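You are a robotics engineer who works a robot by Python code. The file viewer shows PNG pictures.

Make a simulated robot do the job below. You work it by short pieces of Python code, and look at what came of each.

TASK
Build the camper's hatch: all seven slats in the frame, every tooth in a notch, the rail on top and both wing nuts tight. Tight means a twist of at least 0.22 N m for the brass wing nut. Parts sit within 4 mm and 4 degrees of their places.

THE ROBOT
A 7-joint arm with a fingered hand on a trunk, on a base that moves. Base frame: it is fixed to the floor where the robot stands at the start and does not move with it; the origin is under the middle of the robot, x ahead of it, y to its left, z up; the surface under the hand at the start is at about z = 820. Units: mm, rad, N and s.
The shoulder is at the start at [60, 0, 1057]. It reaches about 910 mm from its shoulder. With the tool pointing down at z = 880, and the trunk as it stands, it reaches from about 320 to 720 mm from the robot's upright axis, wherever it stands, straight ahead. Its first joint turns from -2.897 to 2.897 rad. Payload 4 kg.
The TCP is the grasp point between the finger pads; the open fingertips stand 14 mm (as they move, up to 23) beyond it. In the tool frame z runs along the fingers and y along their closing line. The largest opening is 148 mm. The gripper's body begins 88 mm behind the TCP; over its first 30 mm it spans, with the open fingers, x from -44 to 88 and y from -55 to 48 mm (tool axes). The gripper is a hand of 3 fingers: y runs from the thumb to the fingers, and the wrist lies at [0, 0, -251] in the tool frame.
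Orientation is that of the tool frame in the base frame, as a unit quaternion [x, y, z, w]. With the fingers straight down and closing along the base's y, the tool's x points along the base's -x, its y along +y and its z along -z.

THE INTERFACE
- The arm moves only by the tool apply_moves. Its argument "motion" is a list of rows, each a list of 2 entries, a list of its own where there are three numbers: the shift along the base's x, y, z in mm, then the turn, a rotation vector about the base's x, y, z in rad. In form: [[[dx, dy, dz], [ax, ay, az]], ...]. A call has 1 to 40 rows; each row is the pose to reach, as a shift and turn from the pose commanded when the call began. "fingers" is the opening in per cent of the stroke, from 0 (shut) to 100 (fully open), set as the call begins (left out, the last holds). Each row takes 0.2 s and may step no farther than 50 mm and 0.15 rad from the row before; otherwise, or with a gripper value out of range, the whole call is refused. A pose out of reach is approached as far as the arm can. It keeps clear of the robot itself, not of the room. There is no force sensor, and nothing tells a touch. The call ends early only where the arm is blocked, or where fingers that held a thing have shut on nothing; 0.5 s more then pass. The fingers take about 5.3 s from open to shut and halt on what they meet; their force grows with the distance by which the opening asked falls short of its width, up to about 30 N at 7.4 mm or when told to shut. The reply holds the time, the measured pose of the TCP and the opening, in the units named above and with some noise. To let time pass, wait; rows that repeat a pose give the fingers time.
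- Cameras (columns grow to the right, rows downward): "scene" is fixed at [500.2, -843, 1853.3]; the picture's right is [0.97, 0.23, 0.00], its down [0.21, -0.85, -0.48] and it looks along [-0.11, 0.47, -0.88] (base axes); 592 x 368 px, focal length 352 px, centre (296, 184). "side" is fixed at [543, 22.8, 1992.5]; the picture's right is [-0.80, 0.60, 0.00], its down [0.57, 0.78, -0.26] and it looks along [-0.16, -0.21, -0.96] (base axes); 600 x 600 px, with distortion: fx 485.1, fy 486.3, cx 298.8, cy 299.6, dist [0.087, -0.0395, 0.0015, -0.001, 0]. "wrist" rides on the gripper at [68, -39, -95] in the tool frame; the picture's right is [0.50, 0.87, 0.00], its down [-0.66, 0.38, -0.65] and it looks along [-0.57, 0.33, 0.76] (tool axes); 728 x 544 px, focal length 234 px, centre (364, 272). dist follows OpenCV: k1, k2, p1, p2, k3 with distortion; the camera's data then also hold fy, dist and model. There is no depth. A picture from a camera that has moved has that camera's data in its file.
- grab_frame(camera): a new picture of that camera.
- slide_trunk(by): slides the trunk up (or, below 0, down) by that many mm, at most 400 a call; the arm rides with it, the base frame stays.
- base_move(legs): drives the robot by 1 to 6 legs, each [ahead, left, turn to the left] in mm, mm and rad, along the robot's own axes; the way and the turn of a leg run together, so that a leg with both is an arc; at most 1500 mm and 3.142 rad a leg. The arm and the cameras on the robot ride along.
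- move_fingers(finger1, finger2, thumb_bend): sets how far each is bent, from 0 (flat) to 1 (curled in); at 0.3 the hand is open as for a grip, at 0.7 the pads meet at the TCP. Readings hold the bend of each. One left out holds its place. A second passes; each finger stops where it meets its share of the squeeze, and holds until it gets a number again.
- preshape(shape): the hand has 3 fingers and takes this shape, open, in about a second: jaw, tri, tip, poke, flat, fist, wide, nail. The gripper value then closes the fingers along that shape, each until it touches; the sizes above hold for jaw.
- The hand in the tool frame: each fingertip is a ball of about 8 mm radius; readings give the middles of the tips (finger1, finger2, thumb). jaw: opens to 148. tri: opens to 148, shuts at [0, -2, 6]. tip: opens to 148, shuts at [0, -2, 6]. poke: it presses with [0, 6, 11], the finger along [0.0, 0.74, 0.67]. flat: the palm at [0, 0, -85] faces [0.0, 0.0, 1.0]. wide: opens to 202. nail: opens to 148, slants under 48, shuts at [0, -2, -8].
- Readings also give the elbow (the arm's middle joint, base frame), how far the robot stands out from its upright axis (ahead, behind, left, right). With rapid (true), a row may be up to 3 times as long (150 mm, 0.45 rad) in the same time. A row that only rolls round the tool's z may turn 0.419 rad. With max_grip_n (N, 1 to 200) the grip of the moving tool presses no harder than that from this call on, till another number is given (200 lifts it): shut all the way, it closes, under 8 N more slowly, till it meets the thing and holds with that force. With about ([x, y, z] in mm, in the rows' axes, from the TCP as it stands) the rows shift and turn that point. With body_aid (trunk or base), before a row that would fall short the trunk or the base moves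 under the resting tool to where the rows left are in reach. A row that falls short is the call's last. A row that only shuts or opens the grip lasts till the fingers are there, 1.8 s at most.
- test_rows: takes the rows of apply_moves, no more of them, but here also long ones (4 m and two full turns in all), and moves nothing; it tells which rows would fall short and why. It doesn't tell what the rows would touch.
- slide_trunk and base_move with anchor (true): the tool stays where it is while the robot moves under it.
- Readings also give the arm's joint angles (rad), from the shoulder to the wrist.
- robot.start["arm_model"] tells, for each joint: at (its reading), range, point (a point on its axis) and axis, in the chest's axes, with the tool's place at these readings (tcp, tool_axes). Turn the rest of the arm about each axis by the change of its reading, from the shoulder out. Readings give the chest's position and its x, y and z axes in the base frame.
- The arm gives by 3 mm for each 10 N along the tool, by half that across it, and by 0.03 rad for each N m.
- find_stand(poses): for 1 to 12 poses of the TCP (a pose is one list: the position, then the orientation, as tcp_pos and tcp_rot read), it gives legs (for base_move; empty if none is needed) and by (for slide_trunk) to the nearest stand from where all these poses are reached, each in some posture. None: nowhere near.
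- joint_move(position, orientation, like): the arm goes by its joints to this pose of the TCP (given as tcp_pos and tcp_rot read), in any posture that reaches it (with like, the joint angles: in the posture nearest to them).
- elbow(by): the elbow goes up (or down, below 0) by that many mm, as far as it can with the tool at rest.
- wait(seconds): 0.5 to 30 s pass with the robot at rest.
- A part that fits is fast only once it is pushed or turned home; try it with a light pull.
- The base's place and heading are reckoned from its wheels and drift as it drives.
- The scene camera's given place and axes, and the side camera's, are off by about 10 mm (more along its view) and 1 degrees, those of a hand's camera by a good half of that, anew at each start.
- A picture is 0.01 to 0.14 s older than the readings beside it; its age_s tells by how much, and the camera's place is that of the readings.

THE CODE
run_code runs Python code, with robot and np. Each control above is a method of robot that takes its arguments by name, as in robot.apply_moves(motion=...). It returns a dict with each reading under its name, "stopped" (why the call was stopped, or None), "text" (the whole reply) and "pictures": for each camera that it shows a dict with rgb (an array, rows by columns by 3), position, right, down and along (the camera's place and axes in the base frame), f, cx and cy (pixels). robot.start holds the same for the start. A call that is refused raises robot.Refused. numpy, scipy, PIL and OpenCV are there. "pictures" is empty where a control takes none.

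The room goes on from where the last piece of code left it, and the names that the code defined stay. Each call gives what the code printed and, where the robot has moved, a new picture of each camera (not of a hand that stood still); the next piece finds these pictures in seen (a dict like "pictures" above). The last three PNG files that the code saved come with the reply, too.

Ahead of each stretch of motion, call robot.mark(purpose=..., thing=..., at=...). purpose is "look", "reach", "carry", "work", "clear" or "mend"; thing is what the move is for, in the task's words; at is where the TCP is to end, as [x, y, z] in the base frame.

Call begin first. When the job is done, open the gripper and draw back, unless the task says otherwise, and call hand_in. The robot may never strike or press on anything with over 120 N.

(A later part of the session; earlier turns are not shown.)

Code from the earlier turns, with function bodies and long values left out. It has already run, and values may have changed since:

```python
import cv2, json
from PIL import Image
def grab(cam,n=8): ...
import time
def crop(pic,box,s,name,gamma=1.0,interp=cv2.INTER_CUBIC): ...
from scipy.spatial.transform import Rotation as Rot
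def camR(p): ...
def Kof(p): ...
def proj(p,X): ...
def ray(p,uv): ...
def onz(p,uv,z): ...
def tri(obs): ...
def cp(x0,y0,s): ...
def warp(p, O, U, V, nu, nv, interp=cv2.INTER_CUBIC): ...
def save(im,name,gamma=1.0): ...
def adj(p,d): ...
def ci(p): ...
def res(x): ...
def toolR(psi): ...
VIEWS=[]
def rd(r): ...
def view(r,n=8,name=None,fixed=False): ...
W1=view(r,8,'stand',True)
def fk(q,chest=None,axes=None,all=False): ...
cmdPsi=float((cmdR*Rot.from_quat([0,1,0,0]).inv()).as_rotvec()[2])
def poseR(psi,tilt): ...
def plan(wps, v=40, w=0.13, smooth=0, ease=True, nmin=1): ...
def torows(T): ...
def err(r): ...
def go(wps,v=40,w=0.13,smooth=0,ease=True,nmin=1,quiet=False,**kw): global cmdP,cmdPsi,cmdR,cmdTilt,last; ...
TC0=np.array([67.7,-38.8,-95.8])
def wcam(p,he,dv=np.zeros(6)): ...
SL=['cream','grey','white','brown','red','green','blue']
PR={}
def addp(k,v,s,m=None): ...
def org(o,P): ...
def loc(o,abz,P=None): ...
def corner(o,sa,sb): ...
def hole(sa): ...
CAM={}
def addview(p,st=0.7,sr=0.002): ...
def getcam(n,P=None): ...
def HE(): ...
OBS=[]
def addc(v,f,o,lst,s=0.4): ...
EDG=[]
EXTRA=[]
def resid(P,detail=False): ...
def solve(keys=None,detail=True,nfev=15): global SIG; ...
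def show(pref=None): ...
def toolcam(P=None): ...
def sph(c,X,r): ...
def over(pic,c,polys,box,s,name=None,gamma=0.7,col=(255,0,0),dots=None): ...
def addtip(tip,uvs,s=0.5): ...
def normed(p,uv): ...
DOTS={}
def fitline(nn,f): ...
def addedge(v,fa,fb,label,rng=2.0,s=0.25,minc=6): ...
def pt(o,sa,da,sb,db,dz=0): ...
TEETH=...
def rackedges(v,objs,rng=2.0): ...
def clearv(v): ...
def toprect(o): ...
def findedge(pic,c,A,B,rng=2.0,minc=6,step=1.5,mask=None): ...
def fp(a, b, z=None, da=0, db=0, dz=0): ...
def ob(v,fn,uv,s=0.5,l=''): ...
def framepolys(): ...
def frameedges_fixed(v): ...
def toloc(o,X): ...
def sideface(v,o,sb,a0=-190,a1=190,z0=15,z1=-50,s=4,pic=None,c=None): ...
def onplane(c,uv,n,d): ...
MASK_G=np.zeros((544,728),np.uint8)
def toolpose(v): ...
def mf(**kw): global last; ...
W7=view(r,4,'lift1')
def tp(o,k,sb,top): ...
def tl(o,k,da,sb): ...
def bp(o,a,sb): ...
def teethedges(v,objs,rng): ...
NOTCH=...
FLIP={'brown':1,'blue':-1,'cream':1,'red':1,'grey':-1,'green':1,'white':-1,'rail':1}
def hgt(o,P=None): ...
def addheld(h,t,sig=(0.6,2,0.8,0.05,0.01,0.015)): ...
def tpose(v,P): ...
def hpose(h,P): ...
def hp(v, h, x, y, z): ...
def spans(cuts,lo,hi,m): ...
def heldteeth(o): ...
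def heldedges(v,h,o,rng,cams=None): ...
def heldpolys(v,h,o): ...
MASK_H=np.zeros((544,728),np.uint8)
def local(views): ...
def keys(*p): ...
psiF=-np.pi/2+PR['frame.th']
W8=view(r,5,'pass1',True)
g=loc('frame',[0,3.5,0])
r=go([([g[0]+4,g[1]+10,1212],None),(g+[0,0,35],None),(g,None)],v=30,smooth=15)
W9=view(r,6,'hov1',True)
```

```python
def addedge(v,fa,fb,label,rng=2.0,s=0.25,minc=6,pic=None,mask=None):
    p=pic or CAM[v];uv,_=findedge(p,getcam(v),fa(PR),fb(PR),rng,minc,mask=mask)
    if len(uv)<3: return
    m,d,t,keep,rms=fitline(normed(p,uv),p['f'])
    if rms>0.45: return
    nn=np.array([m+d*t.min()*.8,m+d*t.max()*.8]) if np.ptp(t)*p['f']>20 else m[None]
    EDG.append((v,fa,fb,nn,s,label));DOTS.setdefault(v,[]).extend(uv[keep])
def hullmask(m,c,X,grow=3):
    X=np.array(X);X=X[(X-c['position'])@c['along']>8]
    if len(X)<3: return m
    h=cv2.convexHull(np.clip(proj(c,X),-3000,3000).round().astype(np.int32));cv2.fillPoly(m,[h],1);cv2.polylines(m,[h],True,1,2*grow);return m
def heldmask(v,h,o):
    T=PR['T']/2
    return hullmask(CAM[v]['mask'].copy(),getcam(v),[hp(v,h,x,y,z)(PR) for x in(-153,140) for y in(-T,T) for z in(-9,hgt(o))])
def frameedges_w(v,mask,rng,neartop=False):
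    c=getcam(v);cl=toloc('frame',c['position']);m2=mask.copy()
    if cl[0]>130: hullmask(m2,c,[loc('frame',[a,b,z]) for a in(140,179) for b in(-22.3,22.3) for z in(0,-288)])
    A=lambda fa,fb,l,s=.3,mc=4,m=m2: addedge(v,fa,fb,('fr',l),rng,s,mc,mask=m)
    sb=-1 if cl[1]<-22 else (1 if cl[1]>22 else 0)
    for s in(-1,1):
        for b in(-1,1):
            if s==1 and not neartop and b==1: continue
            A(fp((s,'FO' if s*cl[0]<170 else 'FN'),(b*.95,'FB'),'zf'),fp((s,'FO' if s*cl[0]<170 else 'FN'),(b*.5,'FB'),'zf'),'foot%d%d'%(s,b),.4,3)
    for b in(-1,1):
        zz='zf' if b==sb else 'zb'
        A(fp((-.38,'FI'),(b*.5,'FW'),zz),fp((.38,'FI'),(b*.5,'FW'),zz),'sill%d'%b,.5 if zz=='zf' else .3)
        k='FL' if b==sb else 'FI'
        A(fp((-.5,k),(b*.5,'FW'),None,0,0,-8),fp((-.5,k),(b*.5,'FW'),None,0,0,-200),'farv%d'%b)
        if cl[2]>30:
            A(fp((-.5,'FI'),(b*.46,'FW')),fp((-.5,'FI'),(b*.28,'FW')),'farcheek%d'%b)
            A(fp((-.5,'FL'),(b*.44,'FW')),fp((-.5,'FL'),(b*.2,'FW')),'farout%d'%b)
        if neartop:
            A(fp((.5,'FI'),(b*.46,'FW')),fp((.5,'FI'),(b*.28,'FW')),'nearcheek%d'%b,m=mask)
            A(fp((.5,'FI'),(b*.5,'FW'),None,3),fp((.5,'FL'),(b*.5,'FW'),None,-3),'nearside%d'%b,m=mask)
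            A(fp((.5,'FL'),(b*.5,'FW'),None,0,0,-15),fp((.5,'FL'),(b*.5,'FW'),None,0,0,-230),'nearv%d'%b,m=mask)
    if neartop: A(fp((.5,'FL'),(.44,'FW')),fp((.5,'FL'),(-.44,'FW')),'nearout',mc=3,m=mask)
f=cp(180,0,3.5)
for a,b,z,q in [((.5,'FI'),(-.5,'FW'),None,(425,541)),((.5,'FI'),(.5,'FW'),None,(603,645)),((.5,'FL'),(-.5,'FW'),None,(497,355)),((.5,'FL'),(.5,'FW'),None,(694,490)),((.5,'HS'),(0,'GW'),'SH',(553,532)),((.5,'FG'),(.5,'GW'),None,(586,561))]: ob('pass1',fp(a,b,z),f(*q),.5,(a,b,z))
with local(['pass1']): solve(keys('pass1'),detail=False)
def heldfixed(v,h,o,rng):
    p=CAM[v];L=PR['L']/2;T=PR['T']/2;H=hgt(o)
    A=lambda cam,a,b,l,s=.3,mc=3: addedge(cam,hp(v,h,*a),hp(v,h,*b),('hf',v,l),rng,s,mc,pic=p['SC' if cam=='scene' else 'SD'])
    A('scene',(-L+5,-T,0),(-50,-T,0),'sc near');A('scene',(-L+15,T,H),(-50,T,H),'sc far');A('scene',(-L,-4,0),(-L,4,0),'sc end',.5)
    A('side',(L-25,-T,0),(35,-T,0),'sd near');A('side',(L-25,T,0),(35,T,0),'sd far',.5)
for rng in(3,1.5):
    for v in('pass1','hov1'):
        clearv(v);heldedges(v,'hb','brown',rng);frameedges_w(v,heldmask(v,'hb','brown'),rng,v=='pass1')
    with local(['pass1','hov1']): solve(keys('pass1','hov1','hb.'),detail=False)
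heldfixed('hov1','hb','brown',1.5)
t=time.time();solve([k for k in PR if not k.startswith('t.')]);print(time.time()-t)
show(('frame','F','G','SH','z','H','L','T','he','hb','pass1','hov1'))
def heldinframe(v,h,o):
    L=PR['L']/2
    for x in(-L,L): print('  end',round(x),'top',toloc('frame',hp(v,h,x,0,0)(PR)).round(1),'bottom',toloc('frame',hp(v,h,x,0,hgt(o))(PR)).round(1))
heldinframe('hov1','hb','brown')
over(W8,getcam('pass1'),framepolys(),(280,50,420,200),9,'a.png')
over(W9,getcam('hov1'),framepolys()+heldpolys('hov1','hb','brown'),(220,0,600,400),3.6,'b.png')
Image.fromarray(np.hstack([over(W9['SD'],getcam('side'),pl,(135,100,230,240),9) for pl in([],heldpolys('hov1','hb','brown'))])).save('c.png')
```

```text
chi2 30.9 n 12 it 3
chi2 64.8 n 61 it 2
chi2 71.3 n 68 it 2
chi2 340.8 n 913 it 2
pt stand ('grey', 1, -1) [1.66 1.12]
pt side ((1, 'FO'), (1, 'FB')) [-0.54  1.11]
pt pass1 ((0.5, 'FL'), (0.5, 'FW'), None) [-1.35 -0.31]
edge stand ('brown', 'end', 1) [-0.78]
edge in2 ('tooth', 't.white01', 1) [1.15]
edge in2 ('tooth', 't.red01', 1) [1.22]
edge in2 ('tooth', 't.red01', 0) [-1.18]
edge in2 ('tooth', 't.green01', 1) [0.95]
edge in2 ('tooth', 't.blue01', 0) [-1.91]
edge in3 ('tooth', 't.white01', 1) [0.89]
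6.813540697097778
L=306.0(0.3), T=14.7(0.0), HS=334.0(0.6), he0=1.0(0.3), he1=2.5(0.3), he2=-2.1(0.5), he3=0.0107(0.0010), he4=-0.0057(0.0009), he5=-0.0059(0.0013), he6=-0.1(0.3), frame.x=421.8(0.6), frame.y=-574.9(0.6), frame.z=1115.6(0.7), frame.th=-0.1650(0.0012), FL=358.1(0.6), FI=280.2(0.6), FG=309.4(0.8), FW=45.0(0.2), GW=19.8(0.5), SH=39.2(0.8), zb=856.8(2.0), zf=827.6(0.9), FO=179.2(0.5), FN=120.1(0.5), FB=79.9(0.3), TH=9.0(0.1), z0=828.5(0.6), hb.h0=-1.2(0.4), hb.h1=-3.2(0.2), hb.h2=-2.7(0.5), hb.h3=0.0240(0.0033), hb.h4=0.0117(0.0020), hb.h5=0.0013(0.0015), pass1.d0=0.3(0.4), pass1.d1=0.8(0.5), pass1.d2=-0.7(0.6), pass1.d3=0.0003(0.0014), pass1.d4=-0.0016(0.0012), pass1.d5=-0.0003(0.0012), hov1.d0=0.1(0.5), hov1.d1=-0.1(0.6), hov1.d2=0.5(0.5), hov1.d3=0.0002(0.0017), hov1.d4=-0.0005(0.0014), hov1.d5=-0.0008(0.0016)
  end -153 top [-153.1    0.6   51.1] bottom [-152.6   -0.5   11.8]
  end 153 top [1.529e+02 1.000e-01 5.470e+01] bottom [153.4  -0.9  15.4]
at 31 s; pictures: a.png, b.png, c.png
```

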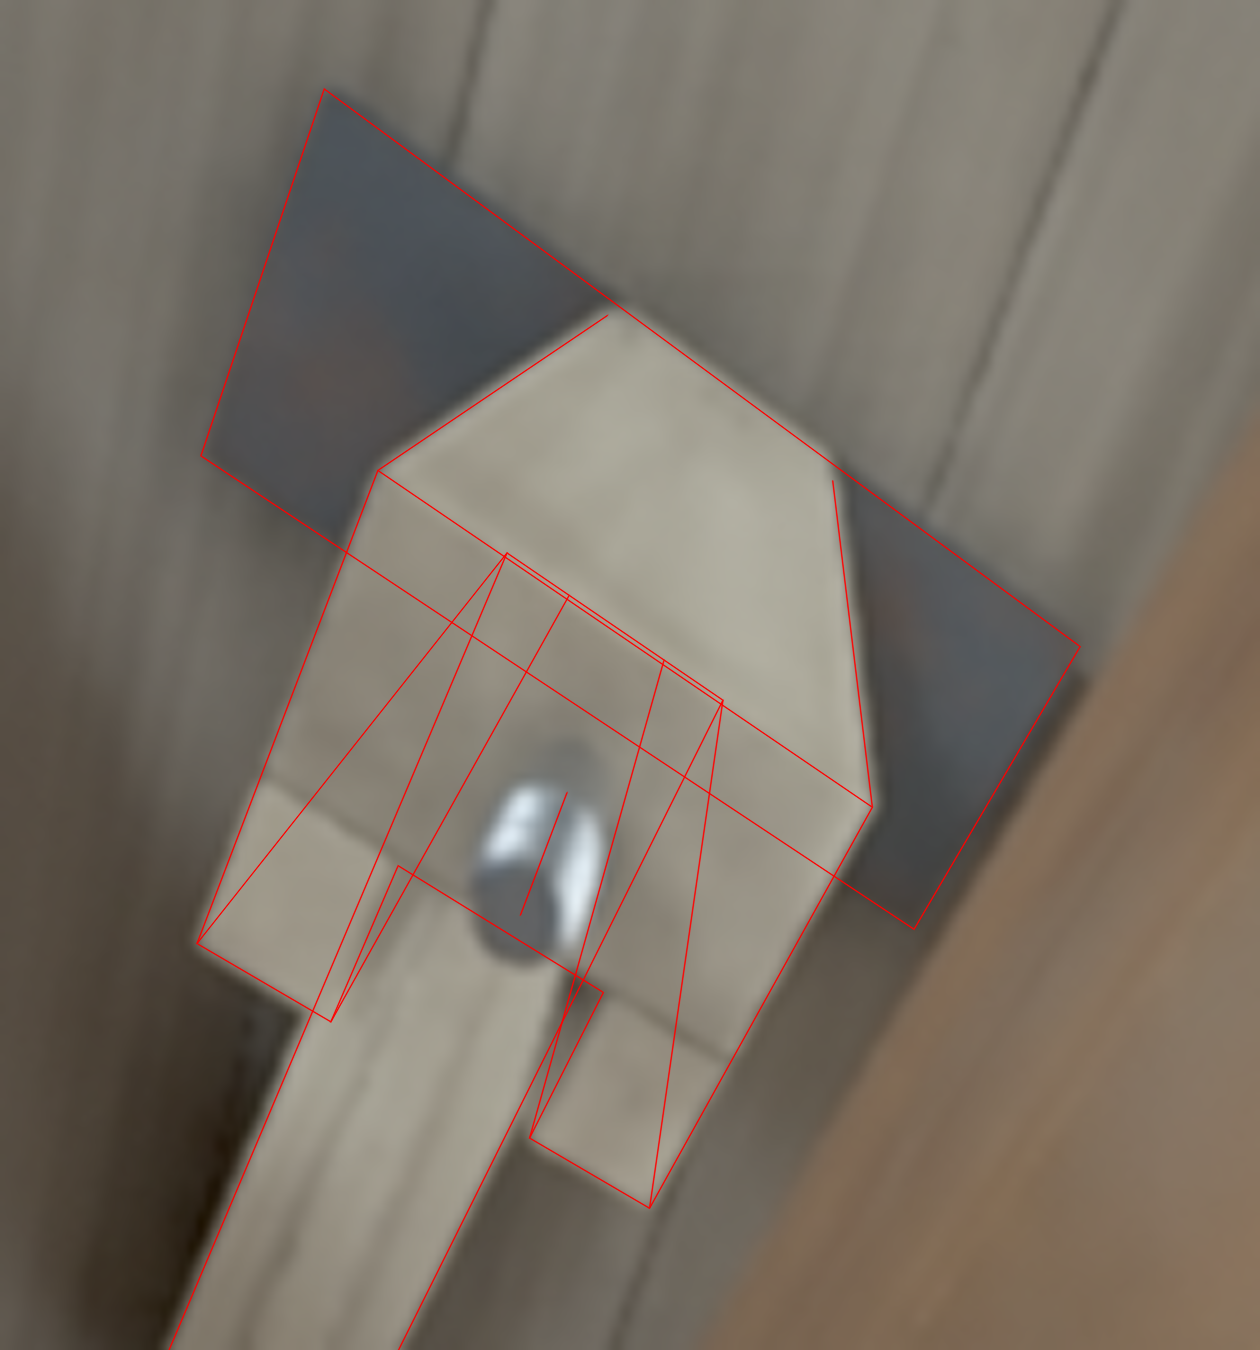

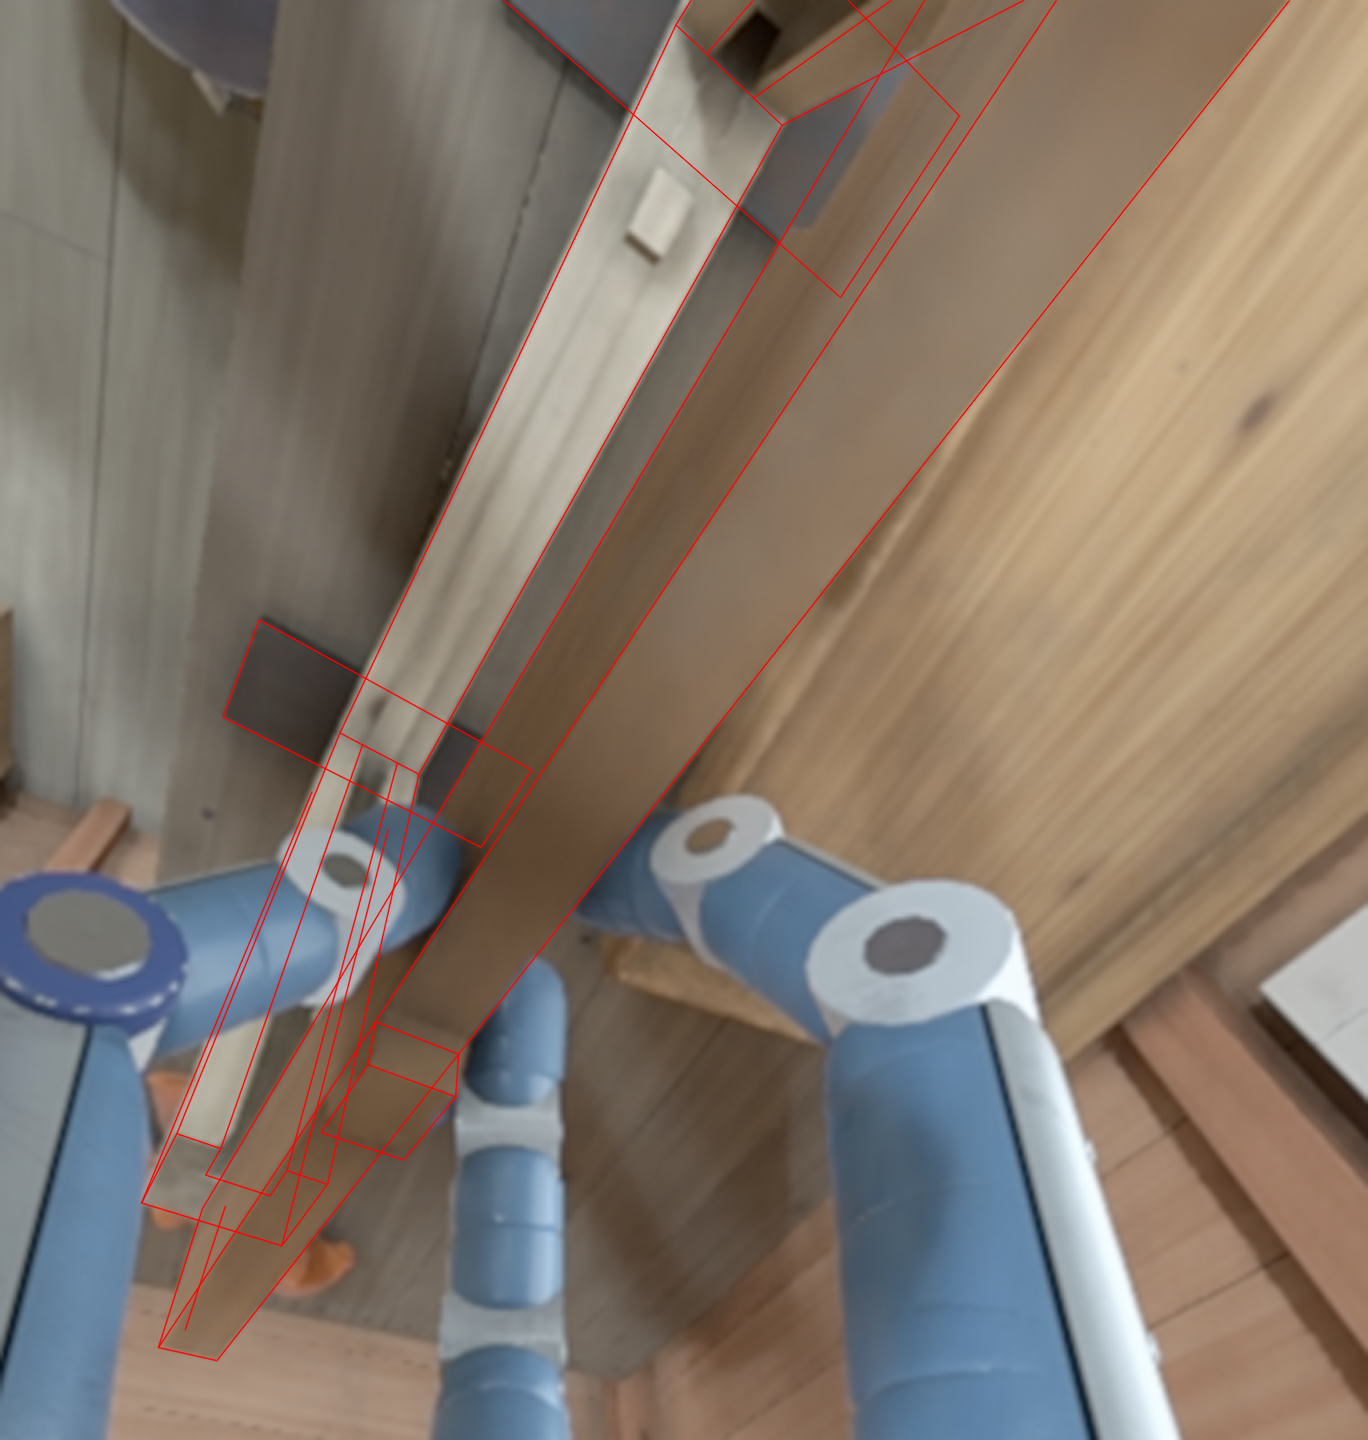

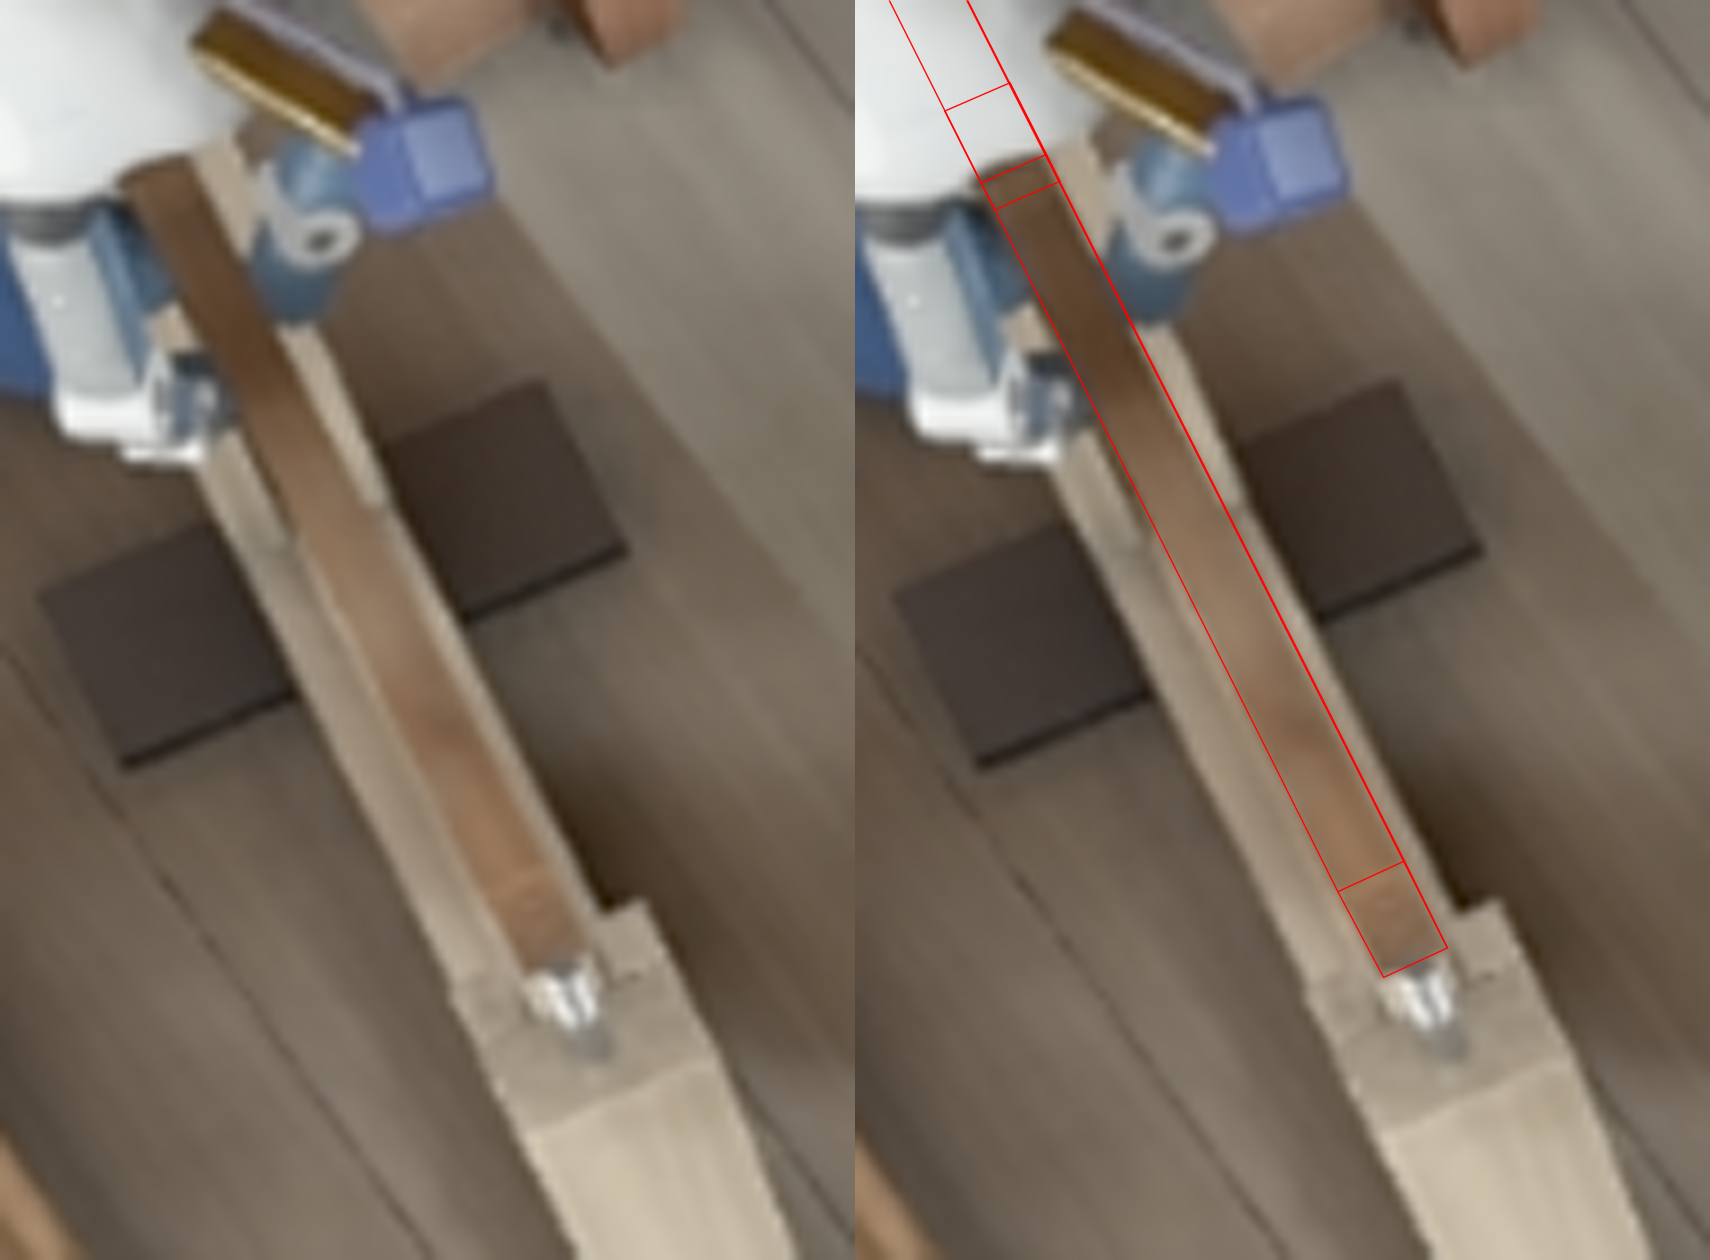

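```python
np.set_printoptions(suppress=True,linewidth=150)
def split(R,psi0):
    # R = tilt * toolR(psi), psi near psi0
    psi=psi0
    for i in range(5): psi+=(R*toolR(psi).inv()).as_rotvec()[2]
    return psi,(R*toolR(psi).inv()).as_rotvec()
def target(v,h,o,zbot,a=0,b=0):
    t,R=tpose(v,PR);cp_,cR=CAM[v]['cmd'];ha,hB=hpose(h,PR)
    Rs=toolR(-np.pi/2+PR['frame.th']).as_matrix();X=loc('frame',[a,b,0]);X[2]=zbot+hgt(o)
    Rt=Rs@hB.T;tt=X-Rt@ha
    psi,tilt=split(Rot.from_matrix(Rt@R.T)*cR,cmdPsi)
    return tt+(cp_-t),psi,tilt
def track(r,name,h,o,h0,n=3,fixed=False,frame=True,rngs=(4,2,1.5),sig=(0.8,2,1,0.05,0.02,0.02)):
    p=view(r,n,name,fixed);p['mask']=MASK_H;addview(p)
    addheld(h,h0 if not isinstance(h0,str) else [PR['%s.h%d'%(h0,i)] for i in range(6)],sig)
    import io,contextlib
    for rng in rngs:
        clearv(name);heldedges(name,h,o,rng)
        if frame: frameedges_w(name,heldmask(name,h,o),min(rng,2.5))
        with local([name]):
            if rng==rngs[-1]: solve(keys(name+'.',h+'.'))
            else:
                with contextlib.redirect_stdout(io.StringIO()): solve(keys(name+'.',h+'.'))
    show((name+'.',h+'.'));heldinframe(name,h,o);return p
ZT=PR['frame.z']
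a=target('hov1','hb','brown',ZT+6);b=target('hov1','hb','brown',ZT-10);print(a,b)
r=go([a,b],v=5,w=0.02)
p=track(r,'ent1','hb2','brown','hb')
over(p,getcam('ent1'),framepolys()+heldpolys('ent1','hb2','brown'),(220,0,600,420),3.2,'a.png');
```

```text
(array([ 426.35733869, -573.39517047, 1157.51663482]), np.float64(-1.736286517732766), array([-0.0158884 , -0.02417411,  0.        ])) (array([ 426.35733869, -573.39517047, 1141.51663482]), np.float64(-1.736286517732766), array([-0.0158884 , -0.02417411,  0.        ]))
7 rows t 32.3 tcp [426.5, -573.5, 1142.1] err [ 0.1 -0.1  0.6] [-0.0032  0.0002  0.0054] open 14.6 tips [[15.9, 9.7, 5.7], [-15.2, 9.7, 7.4], [0.2, -16.6, 6.7]] q [0.641, 0.29, -0.175, 1.604, 0.058, 1.223, -0.667] elbow [204.3, -335.6, 1460.8] chest [41.3, -250.9, 1147.1]
chi2 14.0 n 22 it 1
ent1.d0=-0.8(0.4), ent1.d1=0.8(0.6), ent1.d2=-0.3(0.7), ent1.d3=0.0024(0.0016), ent1.d4=0.0006(0.0014), ent1.d5=-0.0009(0.0014), hb2.h0=-1.6(0.5), hb2.h1=-3.1(0.2), hb2.h2=-2.6(0.4), hb2.h3=0.0210(0.0041), hb2.h4=0.0120(0.0023), hb2.h5=0.0021(0.0010)
  end -153 top [-151.9    0.6   28.8] bottom [-151.9    0.8  -10.5]
  end 153 top [154.2   0.   28.7] bottom [154.2   0.2 -10.7]
at 32 s; pictures: scene, wrist, side, a.png
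```

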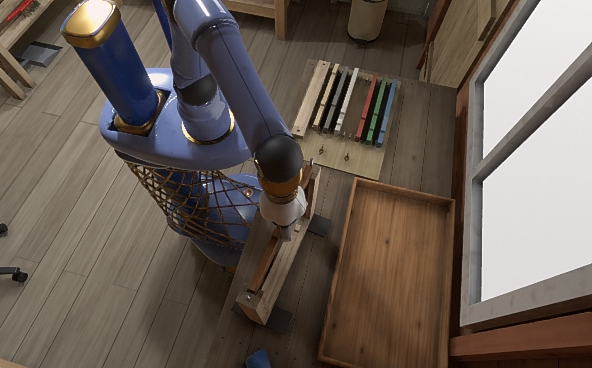

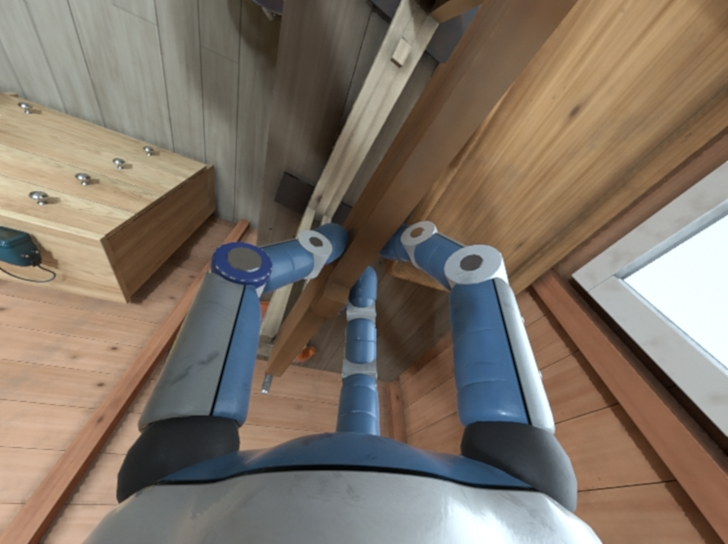

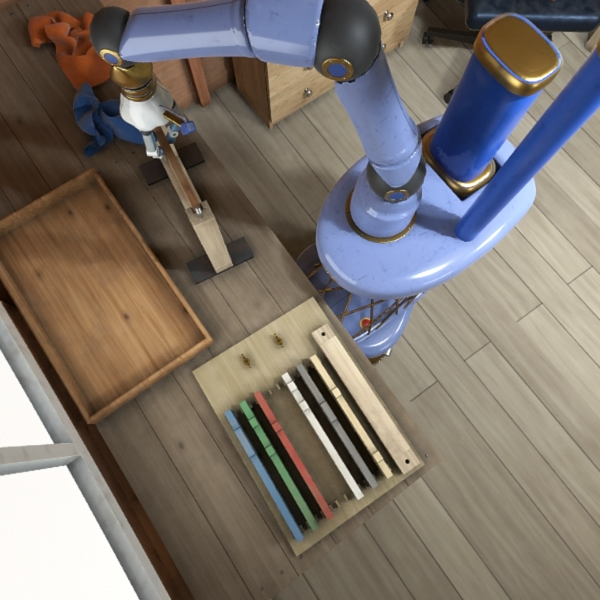

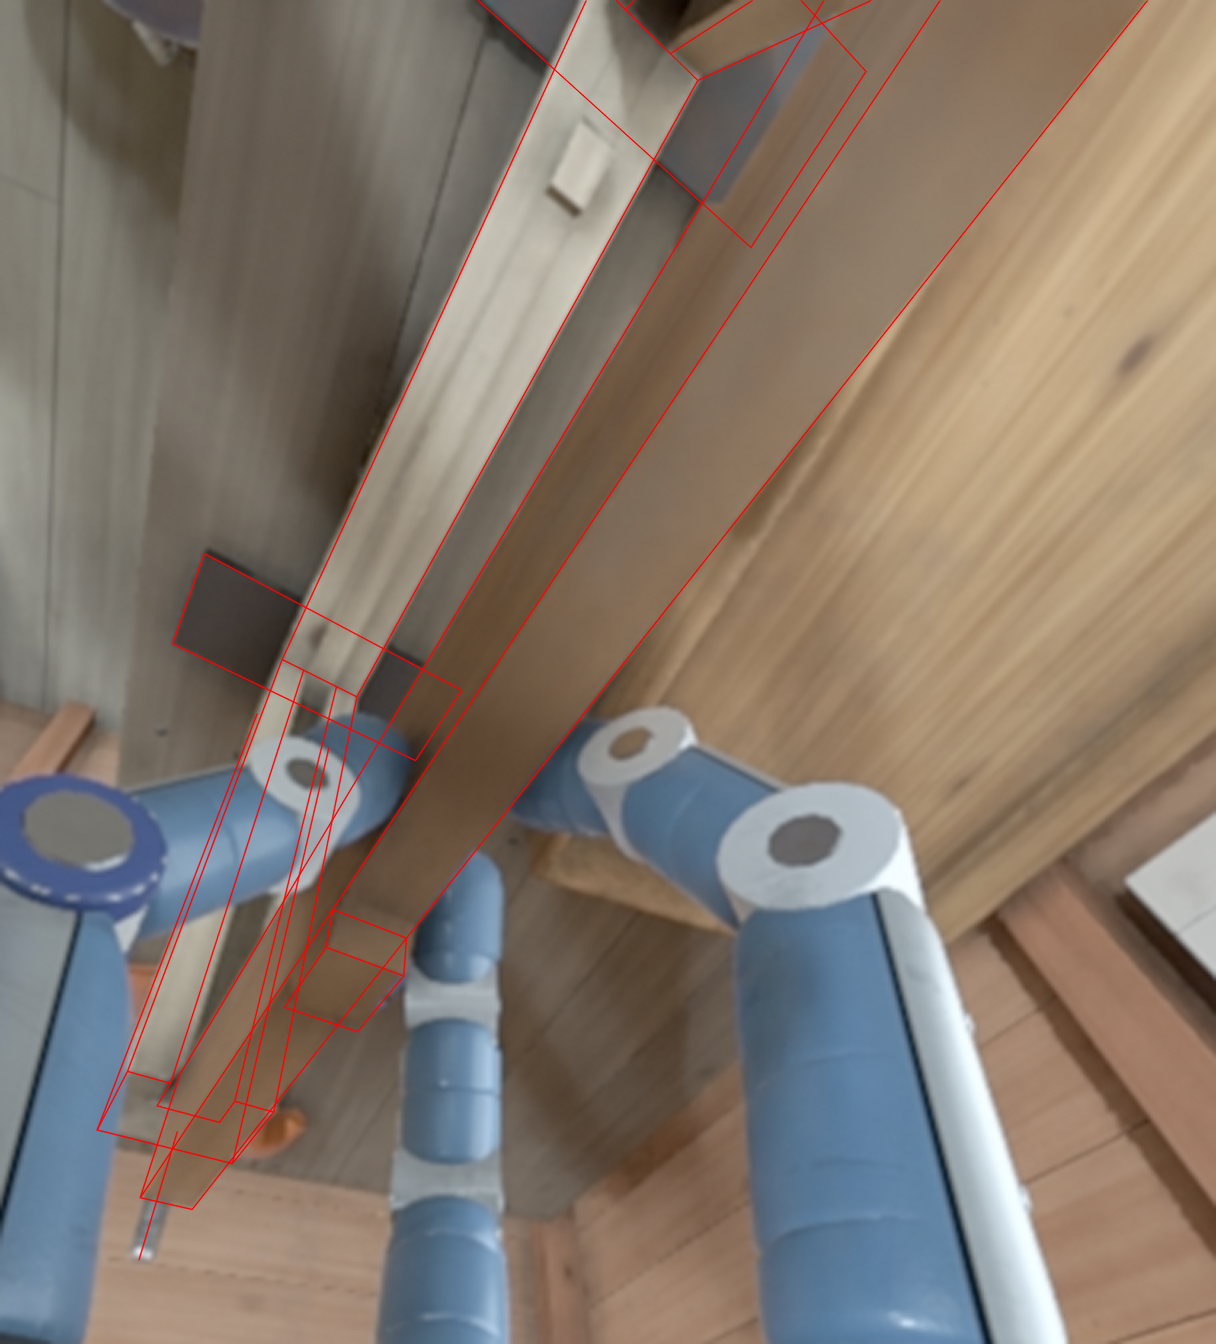

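```python
a=target('ent1','hb2','brown',ZT-30,a=0.5);b=target('ent1','hb2','brown',870,a=0.5);print(a,b)
r=go([a,b],v=18,w=0.02)
p=track(r,'low1','hb3','brown','hb',fixed=True)
over(p,getcam('low1'),framepolys()+heldpolys('low1','hb3','brown'),(200,0,600,440),3.2,'a.png');
```

```text
(array([ 425.94887862, -574.00547887, 1122.07909414]), np.float64(-1.738156154133944), array([-0.01461149, -0.01952396,  0.        ])) (array([ 425.94887862, -574.00547887,  906.51328845]), np.float64(-1.738156154133944), array([-0.01461149, -0.01952396,  0.        ]))
15 rows t 35.8 tcp [426.4, -572.5, 907.2] err [0.5 1.5 0.7] [-0.0027 -0.0003  0.0003] open 13.5 tips [[12.3, 9.3, 5.7], [-13.1, 10.1, 5.7], [0.2, -16.6, 6.7]] q [0.703, 0.632, -0.094, 1.874, 0.098, 0.613, -0.691] elbow [274.5, -402.8, 1398.4] chest [39.9, -252.7, 1146.5]
chi2 17.4 n 20 it 1
low1.d0=-0.9(0.2), low1.d1=-0.0(0.6), low1.d2=-0.0(0.6), low1.d3=0.0000(0.0018), low1.d4=-0.0000(0.0018), low1.d5=-0.0008(0.0013), hb3.h0=-0.2(0.6), hb3.h1=-3.3(0.2), hb3.h2=-2.6(0.4), hb3.h3=0.0132(0.0039), hb3.h4=0.0573(0.0025), hb3.h5=-0.0007(0.0010)
  end -153 top [-150.1   -0.3 -212.6] bottom [-148.4    0.1 -251.9]
  end 153 top [ 155.7    0.1 -199.2] bottom [ 157.4    0.5 -238.5]
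at 36 s; pictures: scene, wrist, side, a.png
```

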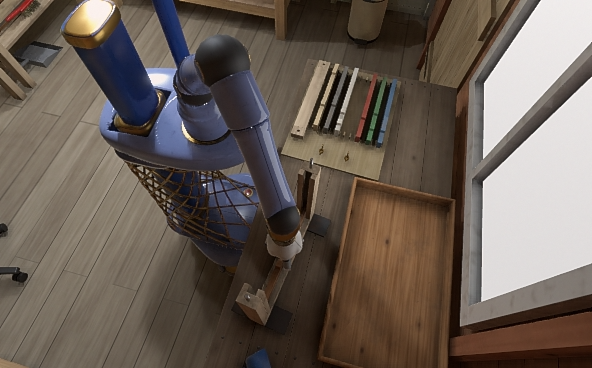

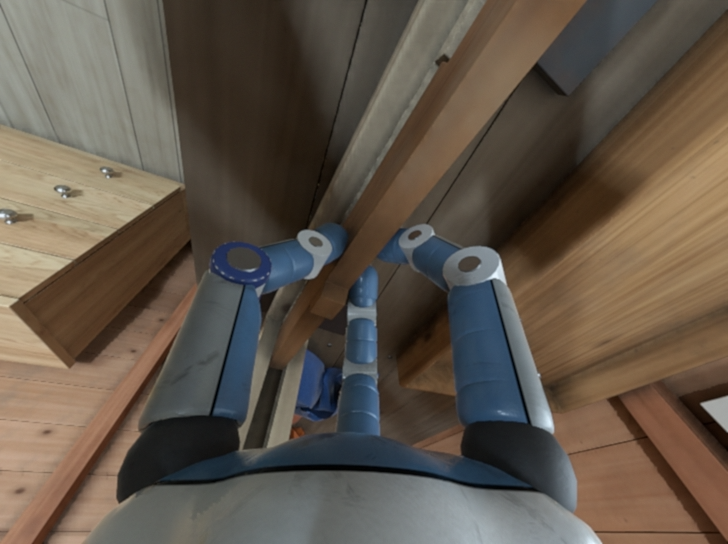

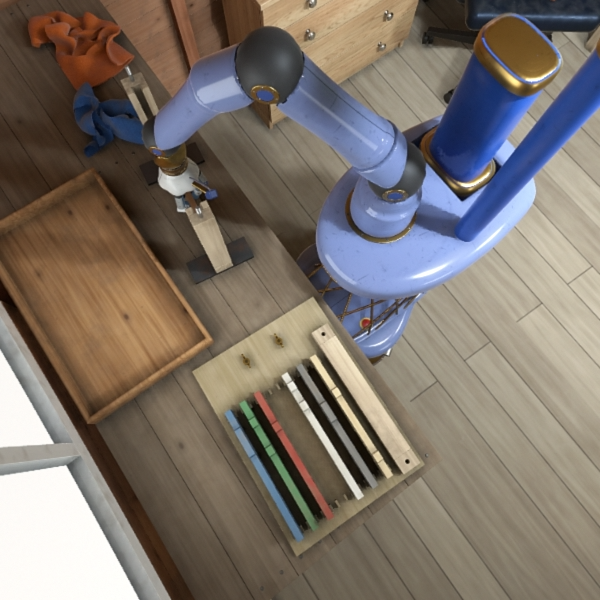

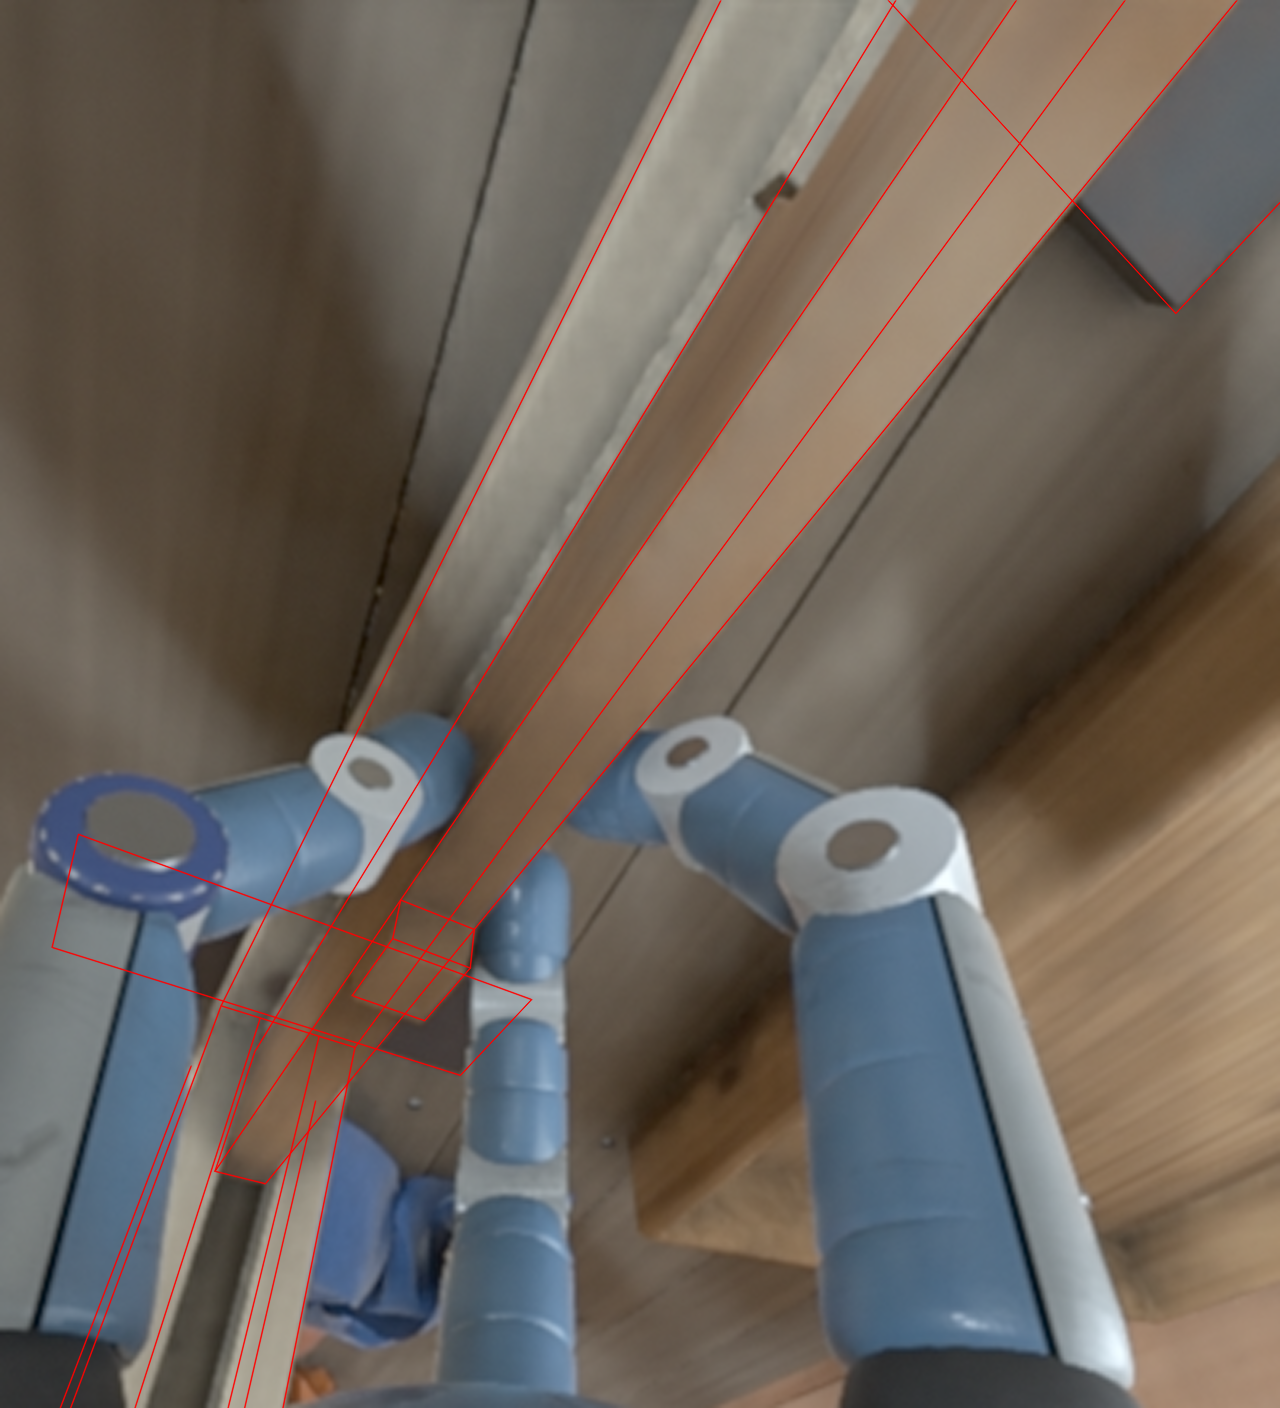

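```python
def shift(a,b,box):
    x0,y0,x1,y1=box
    A=np.log(np.asarray(a['rgb'],np.float32).mean(2)+5);B=np.log(np.asarray(b['rgb'],np.float32).mean(2)+5)
    hp_=lambda I: cv2.GaussianBlur(I,(0,0),0.8)-cv2.GaussianBlur(I,(0,0),3)
    M=np.array([[1,0,x0],[0,1,y0]],np.float32)
    cc,M=cv2.findTransformECC(hp_(A)[y0:y1,x0:x1].copy(),hp_(B),M,cv2.MOTION_TRANSLATION,(3,100,1e-5),None,1)
    return (M[:,2]-[x0,y0]).round(2),round(cc,2)
def framecheck(sd_,sc_,ref=None):
    ref=ref or W1
    print('side nearfoot',shift(ref['SD'],sd_,(182,236,260,290)),'scene farpost',shift(ref['SC'],sc_,(228,296,298,340)),'scene nearfoot',shift(ref['SC'],sc_,(310,208,338,242)))
framecheck(p['SD'],p['SC'])
for q in VIEWS[-5:]:
    rr=q['r'];T,RT=fk(rr['joint angles'],rr['chest position'],rr['chest axes']);t,R=rd(rr)
    print(q['name'],'fk-tcp',(T-t).round(1),'cam-tcp',(q['position']-t-R.apply(TC0)).round(1),rr['chest position'],rr['robot x, y, heading'],rr['chest axes'])
c=getcam('low1');cc,M=org('frame',PR)
im=warp(c,loc('frame',[-160,-7.3,-190]),M[0]/5,[0,0,-1/5],1500,400);save(im,'a.png',0.6)
```

```text
side nearfoot (array([-0.01, -0.  ]), 1.0) scene farpost (array([0.08, 0.09]), 0.95) scene nearfoot (array([0.05, 0.01]), 1.0)
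lift1 fk-tcp [ 1.2  2.4 -0.3] cam-tcp [ 2.4  0.6 -0.6] [41.4, -250.6, 1147.1] [43.3, -254.5, -0.003] [[1.0, -0.0014, -0.0002], [0.0014, 1.0, -0.0001], [0.0002, 0.0001, 1.0]]
pass1 fk-tcp [ 0.3  2.2 -0.4] cam-tcp [ 1.4  0.7 -0.3] [41.2, -250.6, 1147.1] [43.3, -254.5, -0.003] [[1.0, -0.0014, 0.0], [0.0014, 1.0, -0.0002], [0.0, 0.0002, 1.0]]
hov1 fk-tcp [1.1 1.4 0.1] cam-tcp [2.3 1.2 0.8] [41.2, -250.8, 1147.1] [43.3, -254.5, -0.003] [[1.0, -0.0014, 0.0], [0.0014, 1.0, 0.0], [0.0, 0.0, 1.0]]
ent1 fk-tcp [-1.3  1.5  0.2] cam-tcp [0.1 0.3 1.3] [41.3, -250.9, 1147.1] [43.3, -254.5, -0.003] [[1.0, -0.0014, -0.0001], [0.0014, 1.0, 0.0001], [0.0001, -0.0001, 1.0]]
low1 fk-tcp [-1.5 -0.7  1.3] cam-tcp [ 0.3 -0.9  0.4] [39.9, -252.7, 1146.5] [43.3, -254.5, -0.003] [[1.0, -0.0014, 0.0001], [0.0014, 1.0, 0.0002], [-0.0001, -0.0002, 1.0]]
at 36 s; pictures: a.png
```

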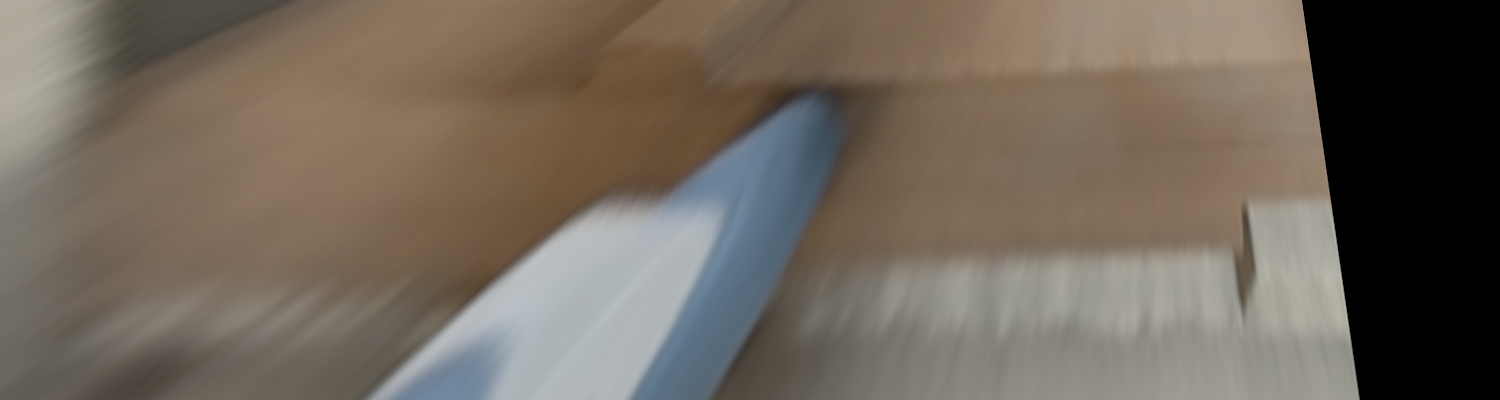

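```python
a=target('low1','hb3','brown',869,a=0.7);b=target('low1','hb3','brown',858,a=0.7);print(a,b)
r=go([a,b],v=3,w=0.015)
p=track(r,'seat1','hb4','brown','hb3')
def sideview(v,z0,z1,name=None,b=-7.3,s=5,gamma=.6):
    c=getcam(v);cc,M=org('frame',PR)
    im=warp(c,loc('frame',[-160,b,z0-PR['frame.z']]),M[0]/s,[0,0,-1/s],320*s,int((z0-z1)*s))
    g=np.clip(255*(np.clip(im,0,255)/255)**gamma,0,255).astype(np.uint8).copy();H=g.shape[0]
    for t in range(-150,151,10):
        cv2.line(g,((t+160)*s,H-8),((t+160)*s,H if t%50 else H-20),(255,255,0),1)
        if t%50==0: cv2.putText(g,str(t),((t+160)*s-12,H-22),0,0.45,(255,0,0),1)
    for z in range(int(z1//10+1)*10,int(z0),10):
        y=int((z0-z)*s);cv2.line(g,(220*s,y),(224*s,y),(255,255,0),1);cv2.putText(g,str(z),(225*s,y+4),0,0.4,(255,255,0),1)
    if name: Image.fromarray(g).save(name)
    return g
sideview('seat1',920,835,'a.png');
```

```text
(array([ 425.6733883 , -576.1885806 ,  905.13991453]), np.float64(-1.7360823012645044), array([-0.05602144, -0.00327448, -0.        ])) (array([ 425.6733883 , -576.1885806 ,  894.13991453]), np.float64(-1.7360823012645044), array([-0.05602144, -0.00327448, -0.        ]))
9 rows t 37.8 tcp [425.8, -575.0, 899.1] err [0.1 1.2 5. ] [-0.007  -0.0029 -0.0019] open 13.5 tips [[12.3, 9.3, 5.7], [-13.3, 9.1, 5.5], [0.2, -16.6, 6.7]] q [0.658, 0.651, -0.126, 1.885, 0.068, 0.567, -0.648] elbow [280.9, -399.1, 1390.9] chest [40.4, -251.7, 1146.8]
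chi2 13.0 n 20 it 1
seat1.d0=-0.2(0.2), seat1.d1=0.4(0.6), seat1.d2=-0.6(0.6), seat1.d3=0.0011(0.0018), seat1.d4=0.0002(0.0018), seat1.d5=0.0002(0.0013), hb4.h0=0.6(0.5), hb4.h1=-3.2(0.2), hb4.h2=-3.9(0.4), hb4.h3=0.0183(0.0040), hb4.h4=0.0512(0.0025), hb4.h5=0.0001(0.0010)
  end -153 top [-151.2    0.1 -211.9] bottom [-151.6    0.  -251.2]
  end 153 top [ 154.8    0.8 -214.6] bottom [ 154.4    0.7 -253.9]
at 38 s; pictures: scene, wrist, side, a.png
```

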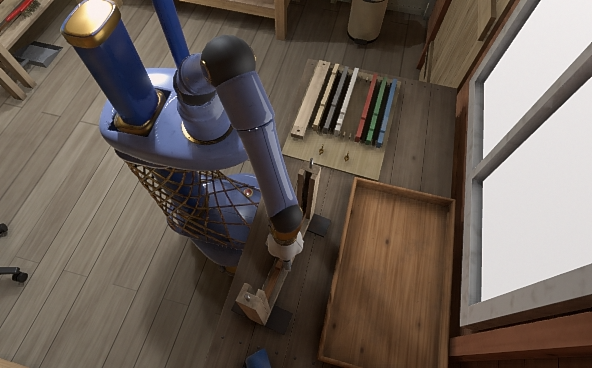

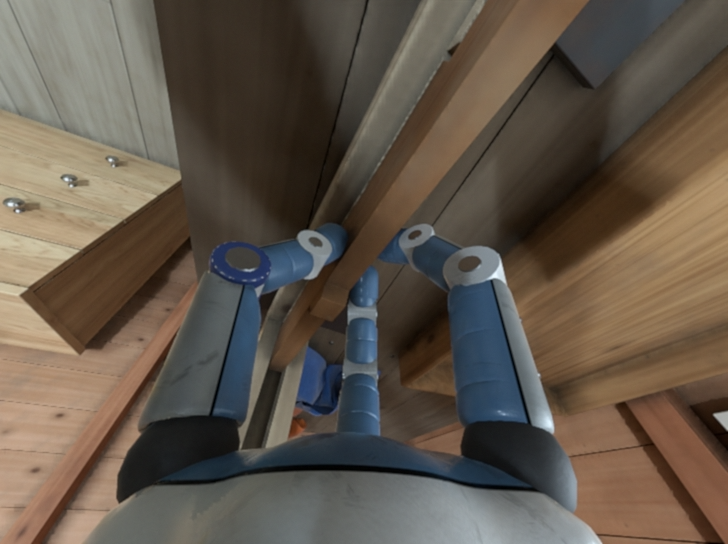

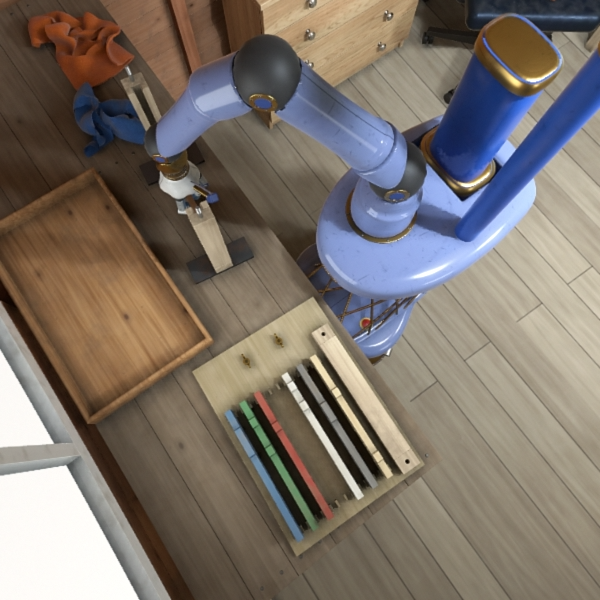

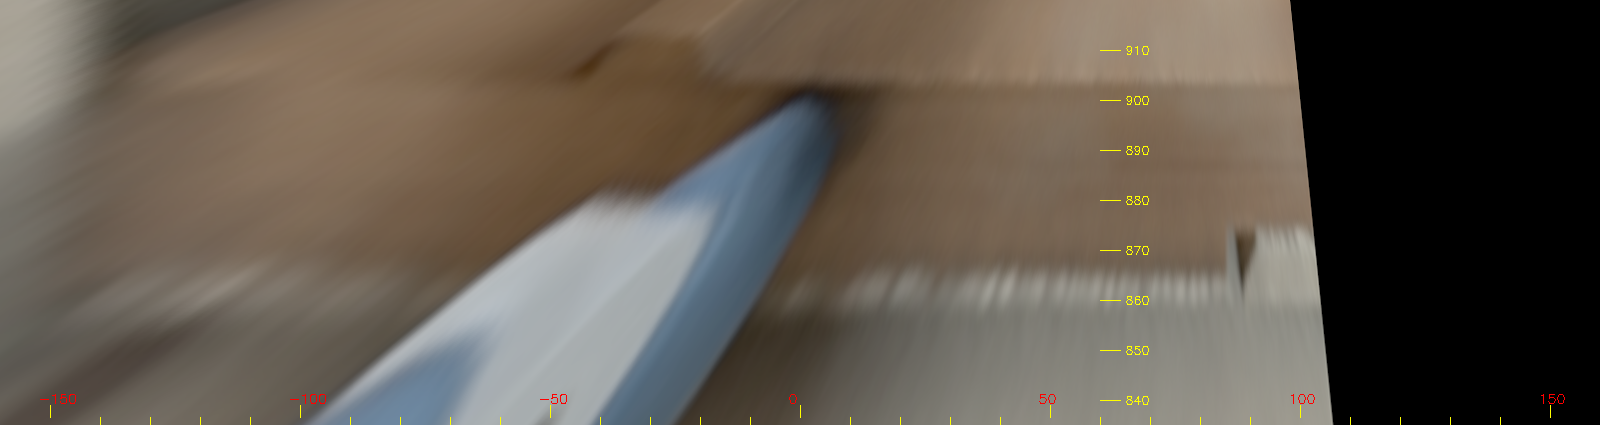

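```python
def postface(c,a,z0,z1,s=8,gamma=.6,bw=40):
    cc,M=org('frame',PR)
    im=warp(c,loc('frame',[a,-bw,z0-PR['frame.z']]),M[1]/s,[0,0,-1/s],2*bw*s,int((z0-z1)*s))
    g=np.clip(255*(np.clip(im,0,255)/255)**gamma,0,255).astype(np.uint8).copy()
    for z in range(int(z1//10+1)*10,int(z0),10):
        y=int((z0-z)*s);cv2.line(g,(30,y),(14*s,y),(255,255,0),1);cv2.putText(g,str(z),(0,y+4),0,0.4,(255,255,0),1)
    for b in range(-30,31,10): cv2.line(g,((b+bw)*s,0),((b+bw)*s,12),(255,255,0),1)
    return g
Image.fromarray(np.hstack([postface(getcam('seat1'),-140.1,930,820,6,1),postface(getcam('low1'),-140.1,930,820,6,1),postface(getcam('ent1'),-140.1,930,820,6,1),postface(getcam('hov1'),140.1,930,820,6,1)])).save('a.png')
```

```text
at 38 s; pictures: a.png
```

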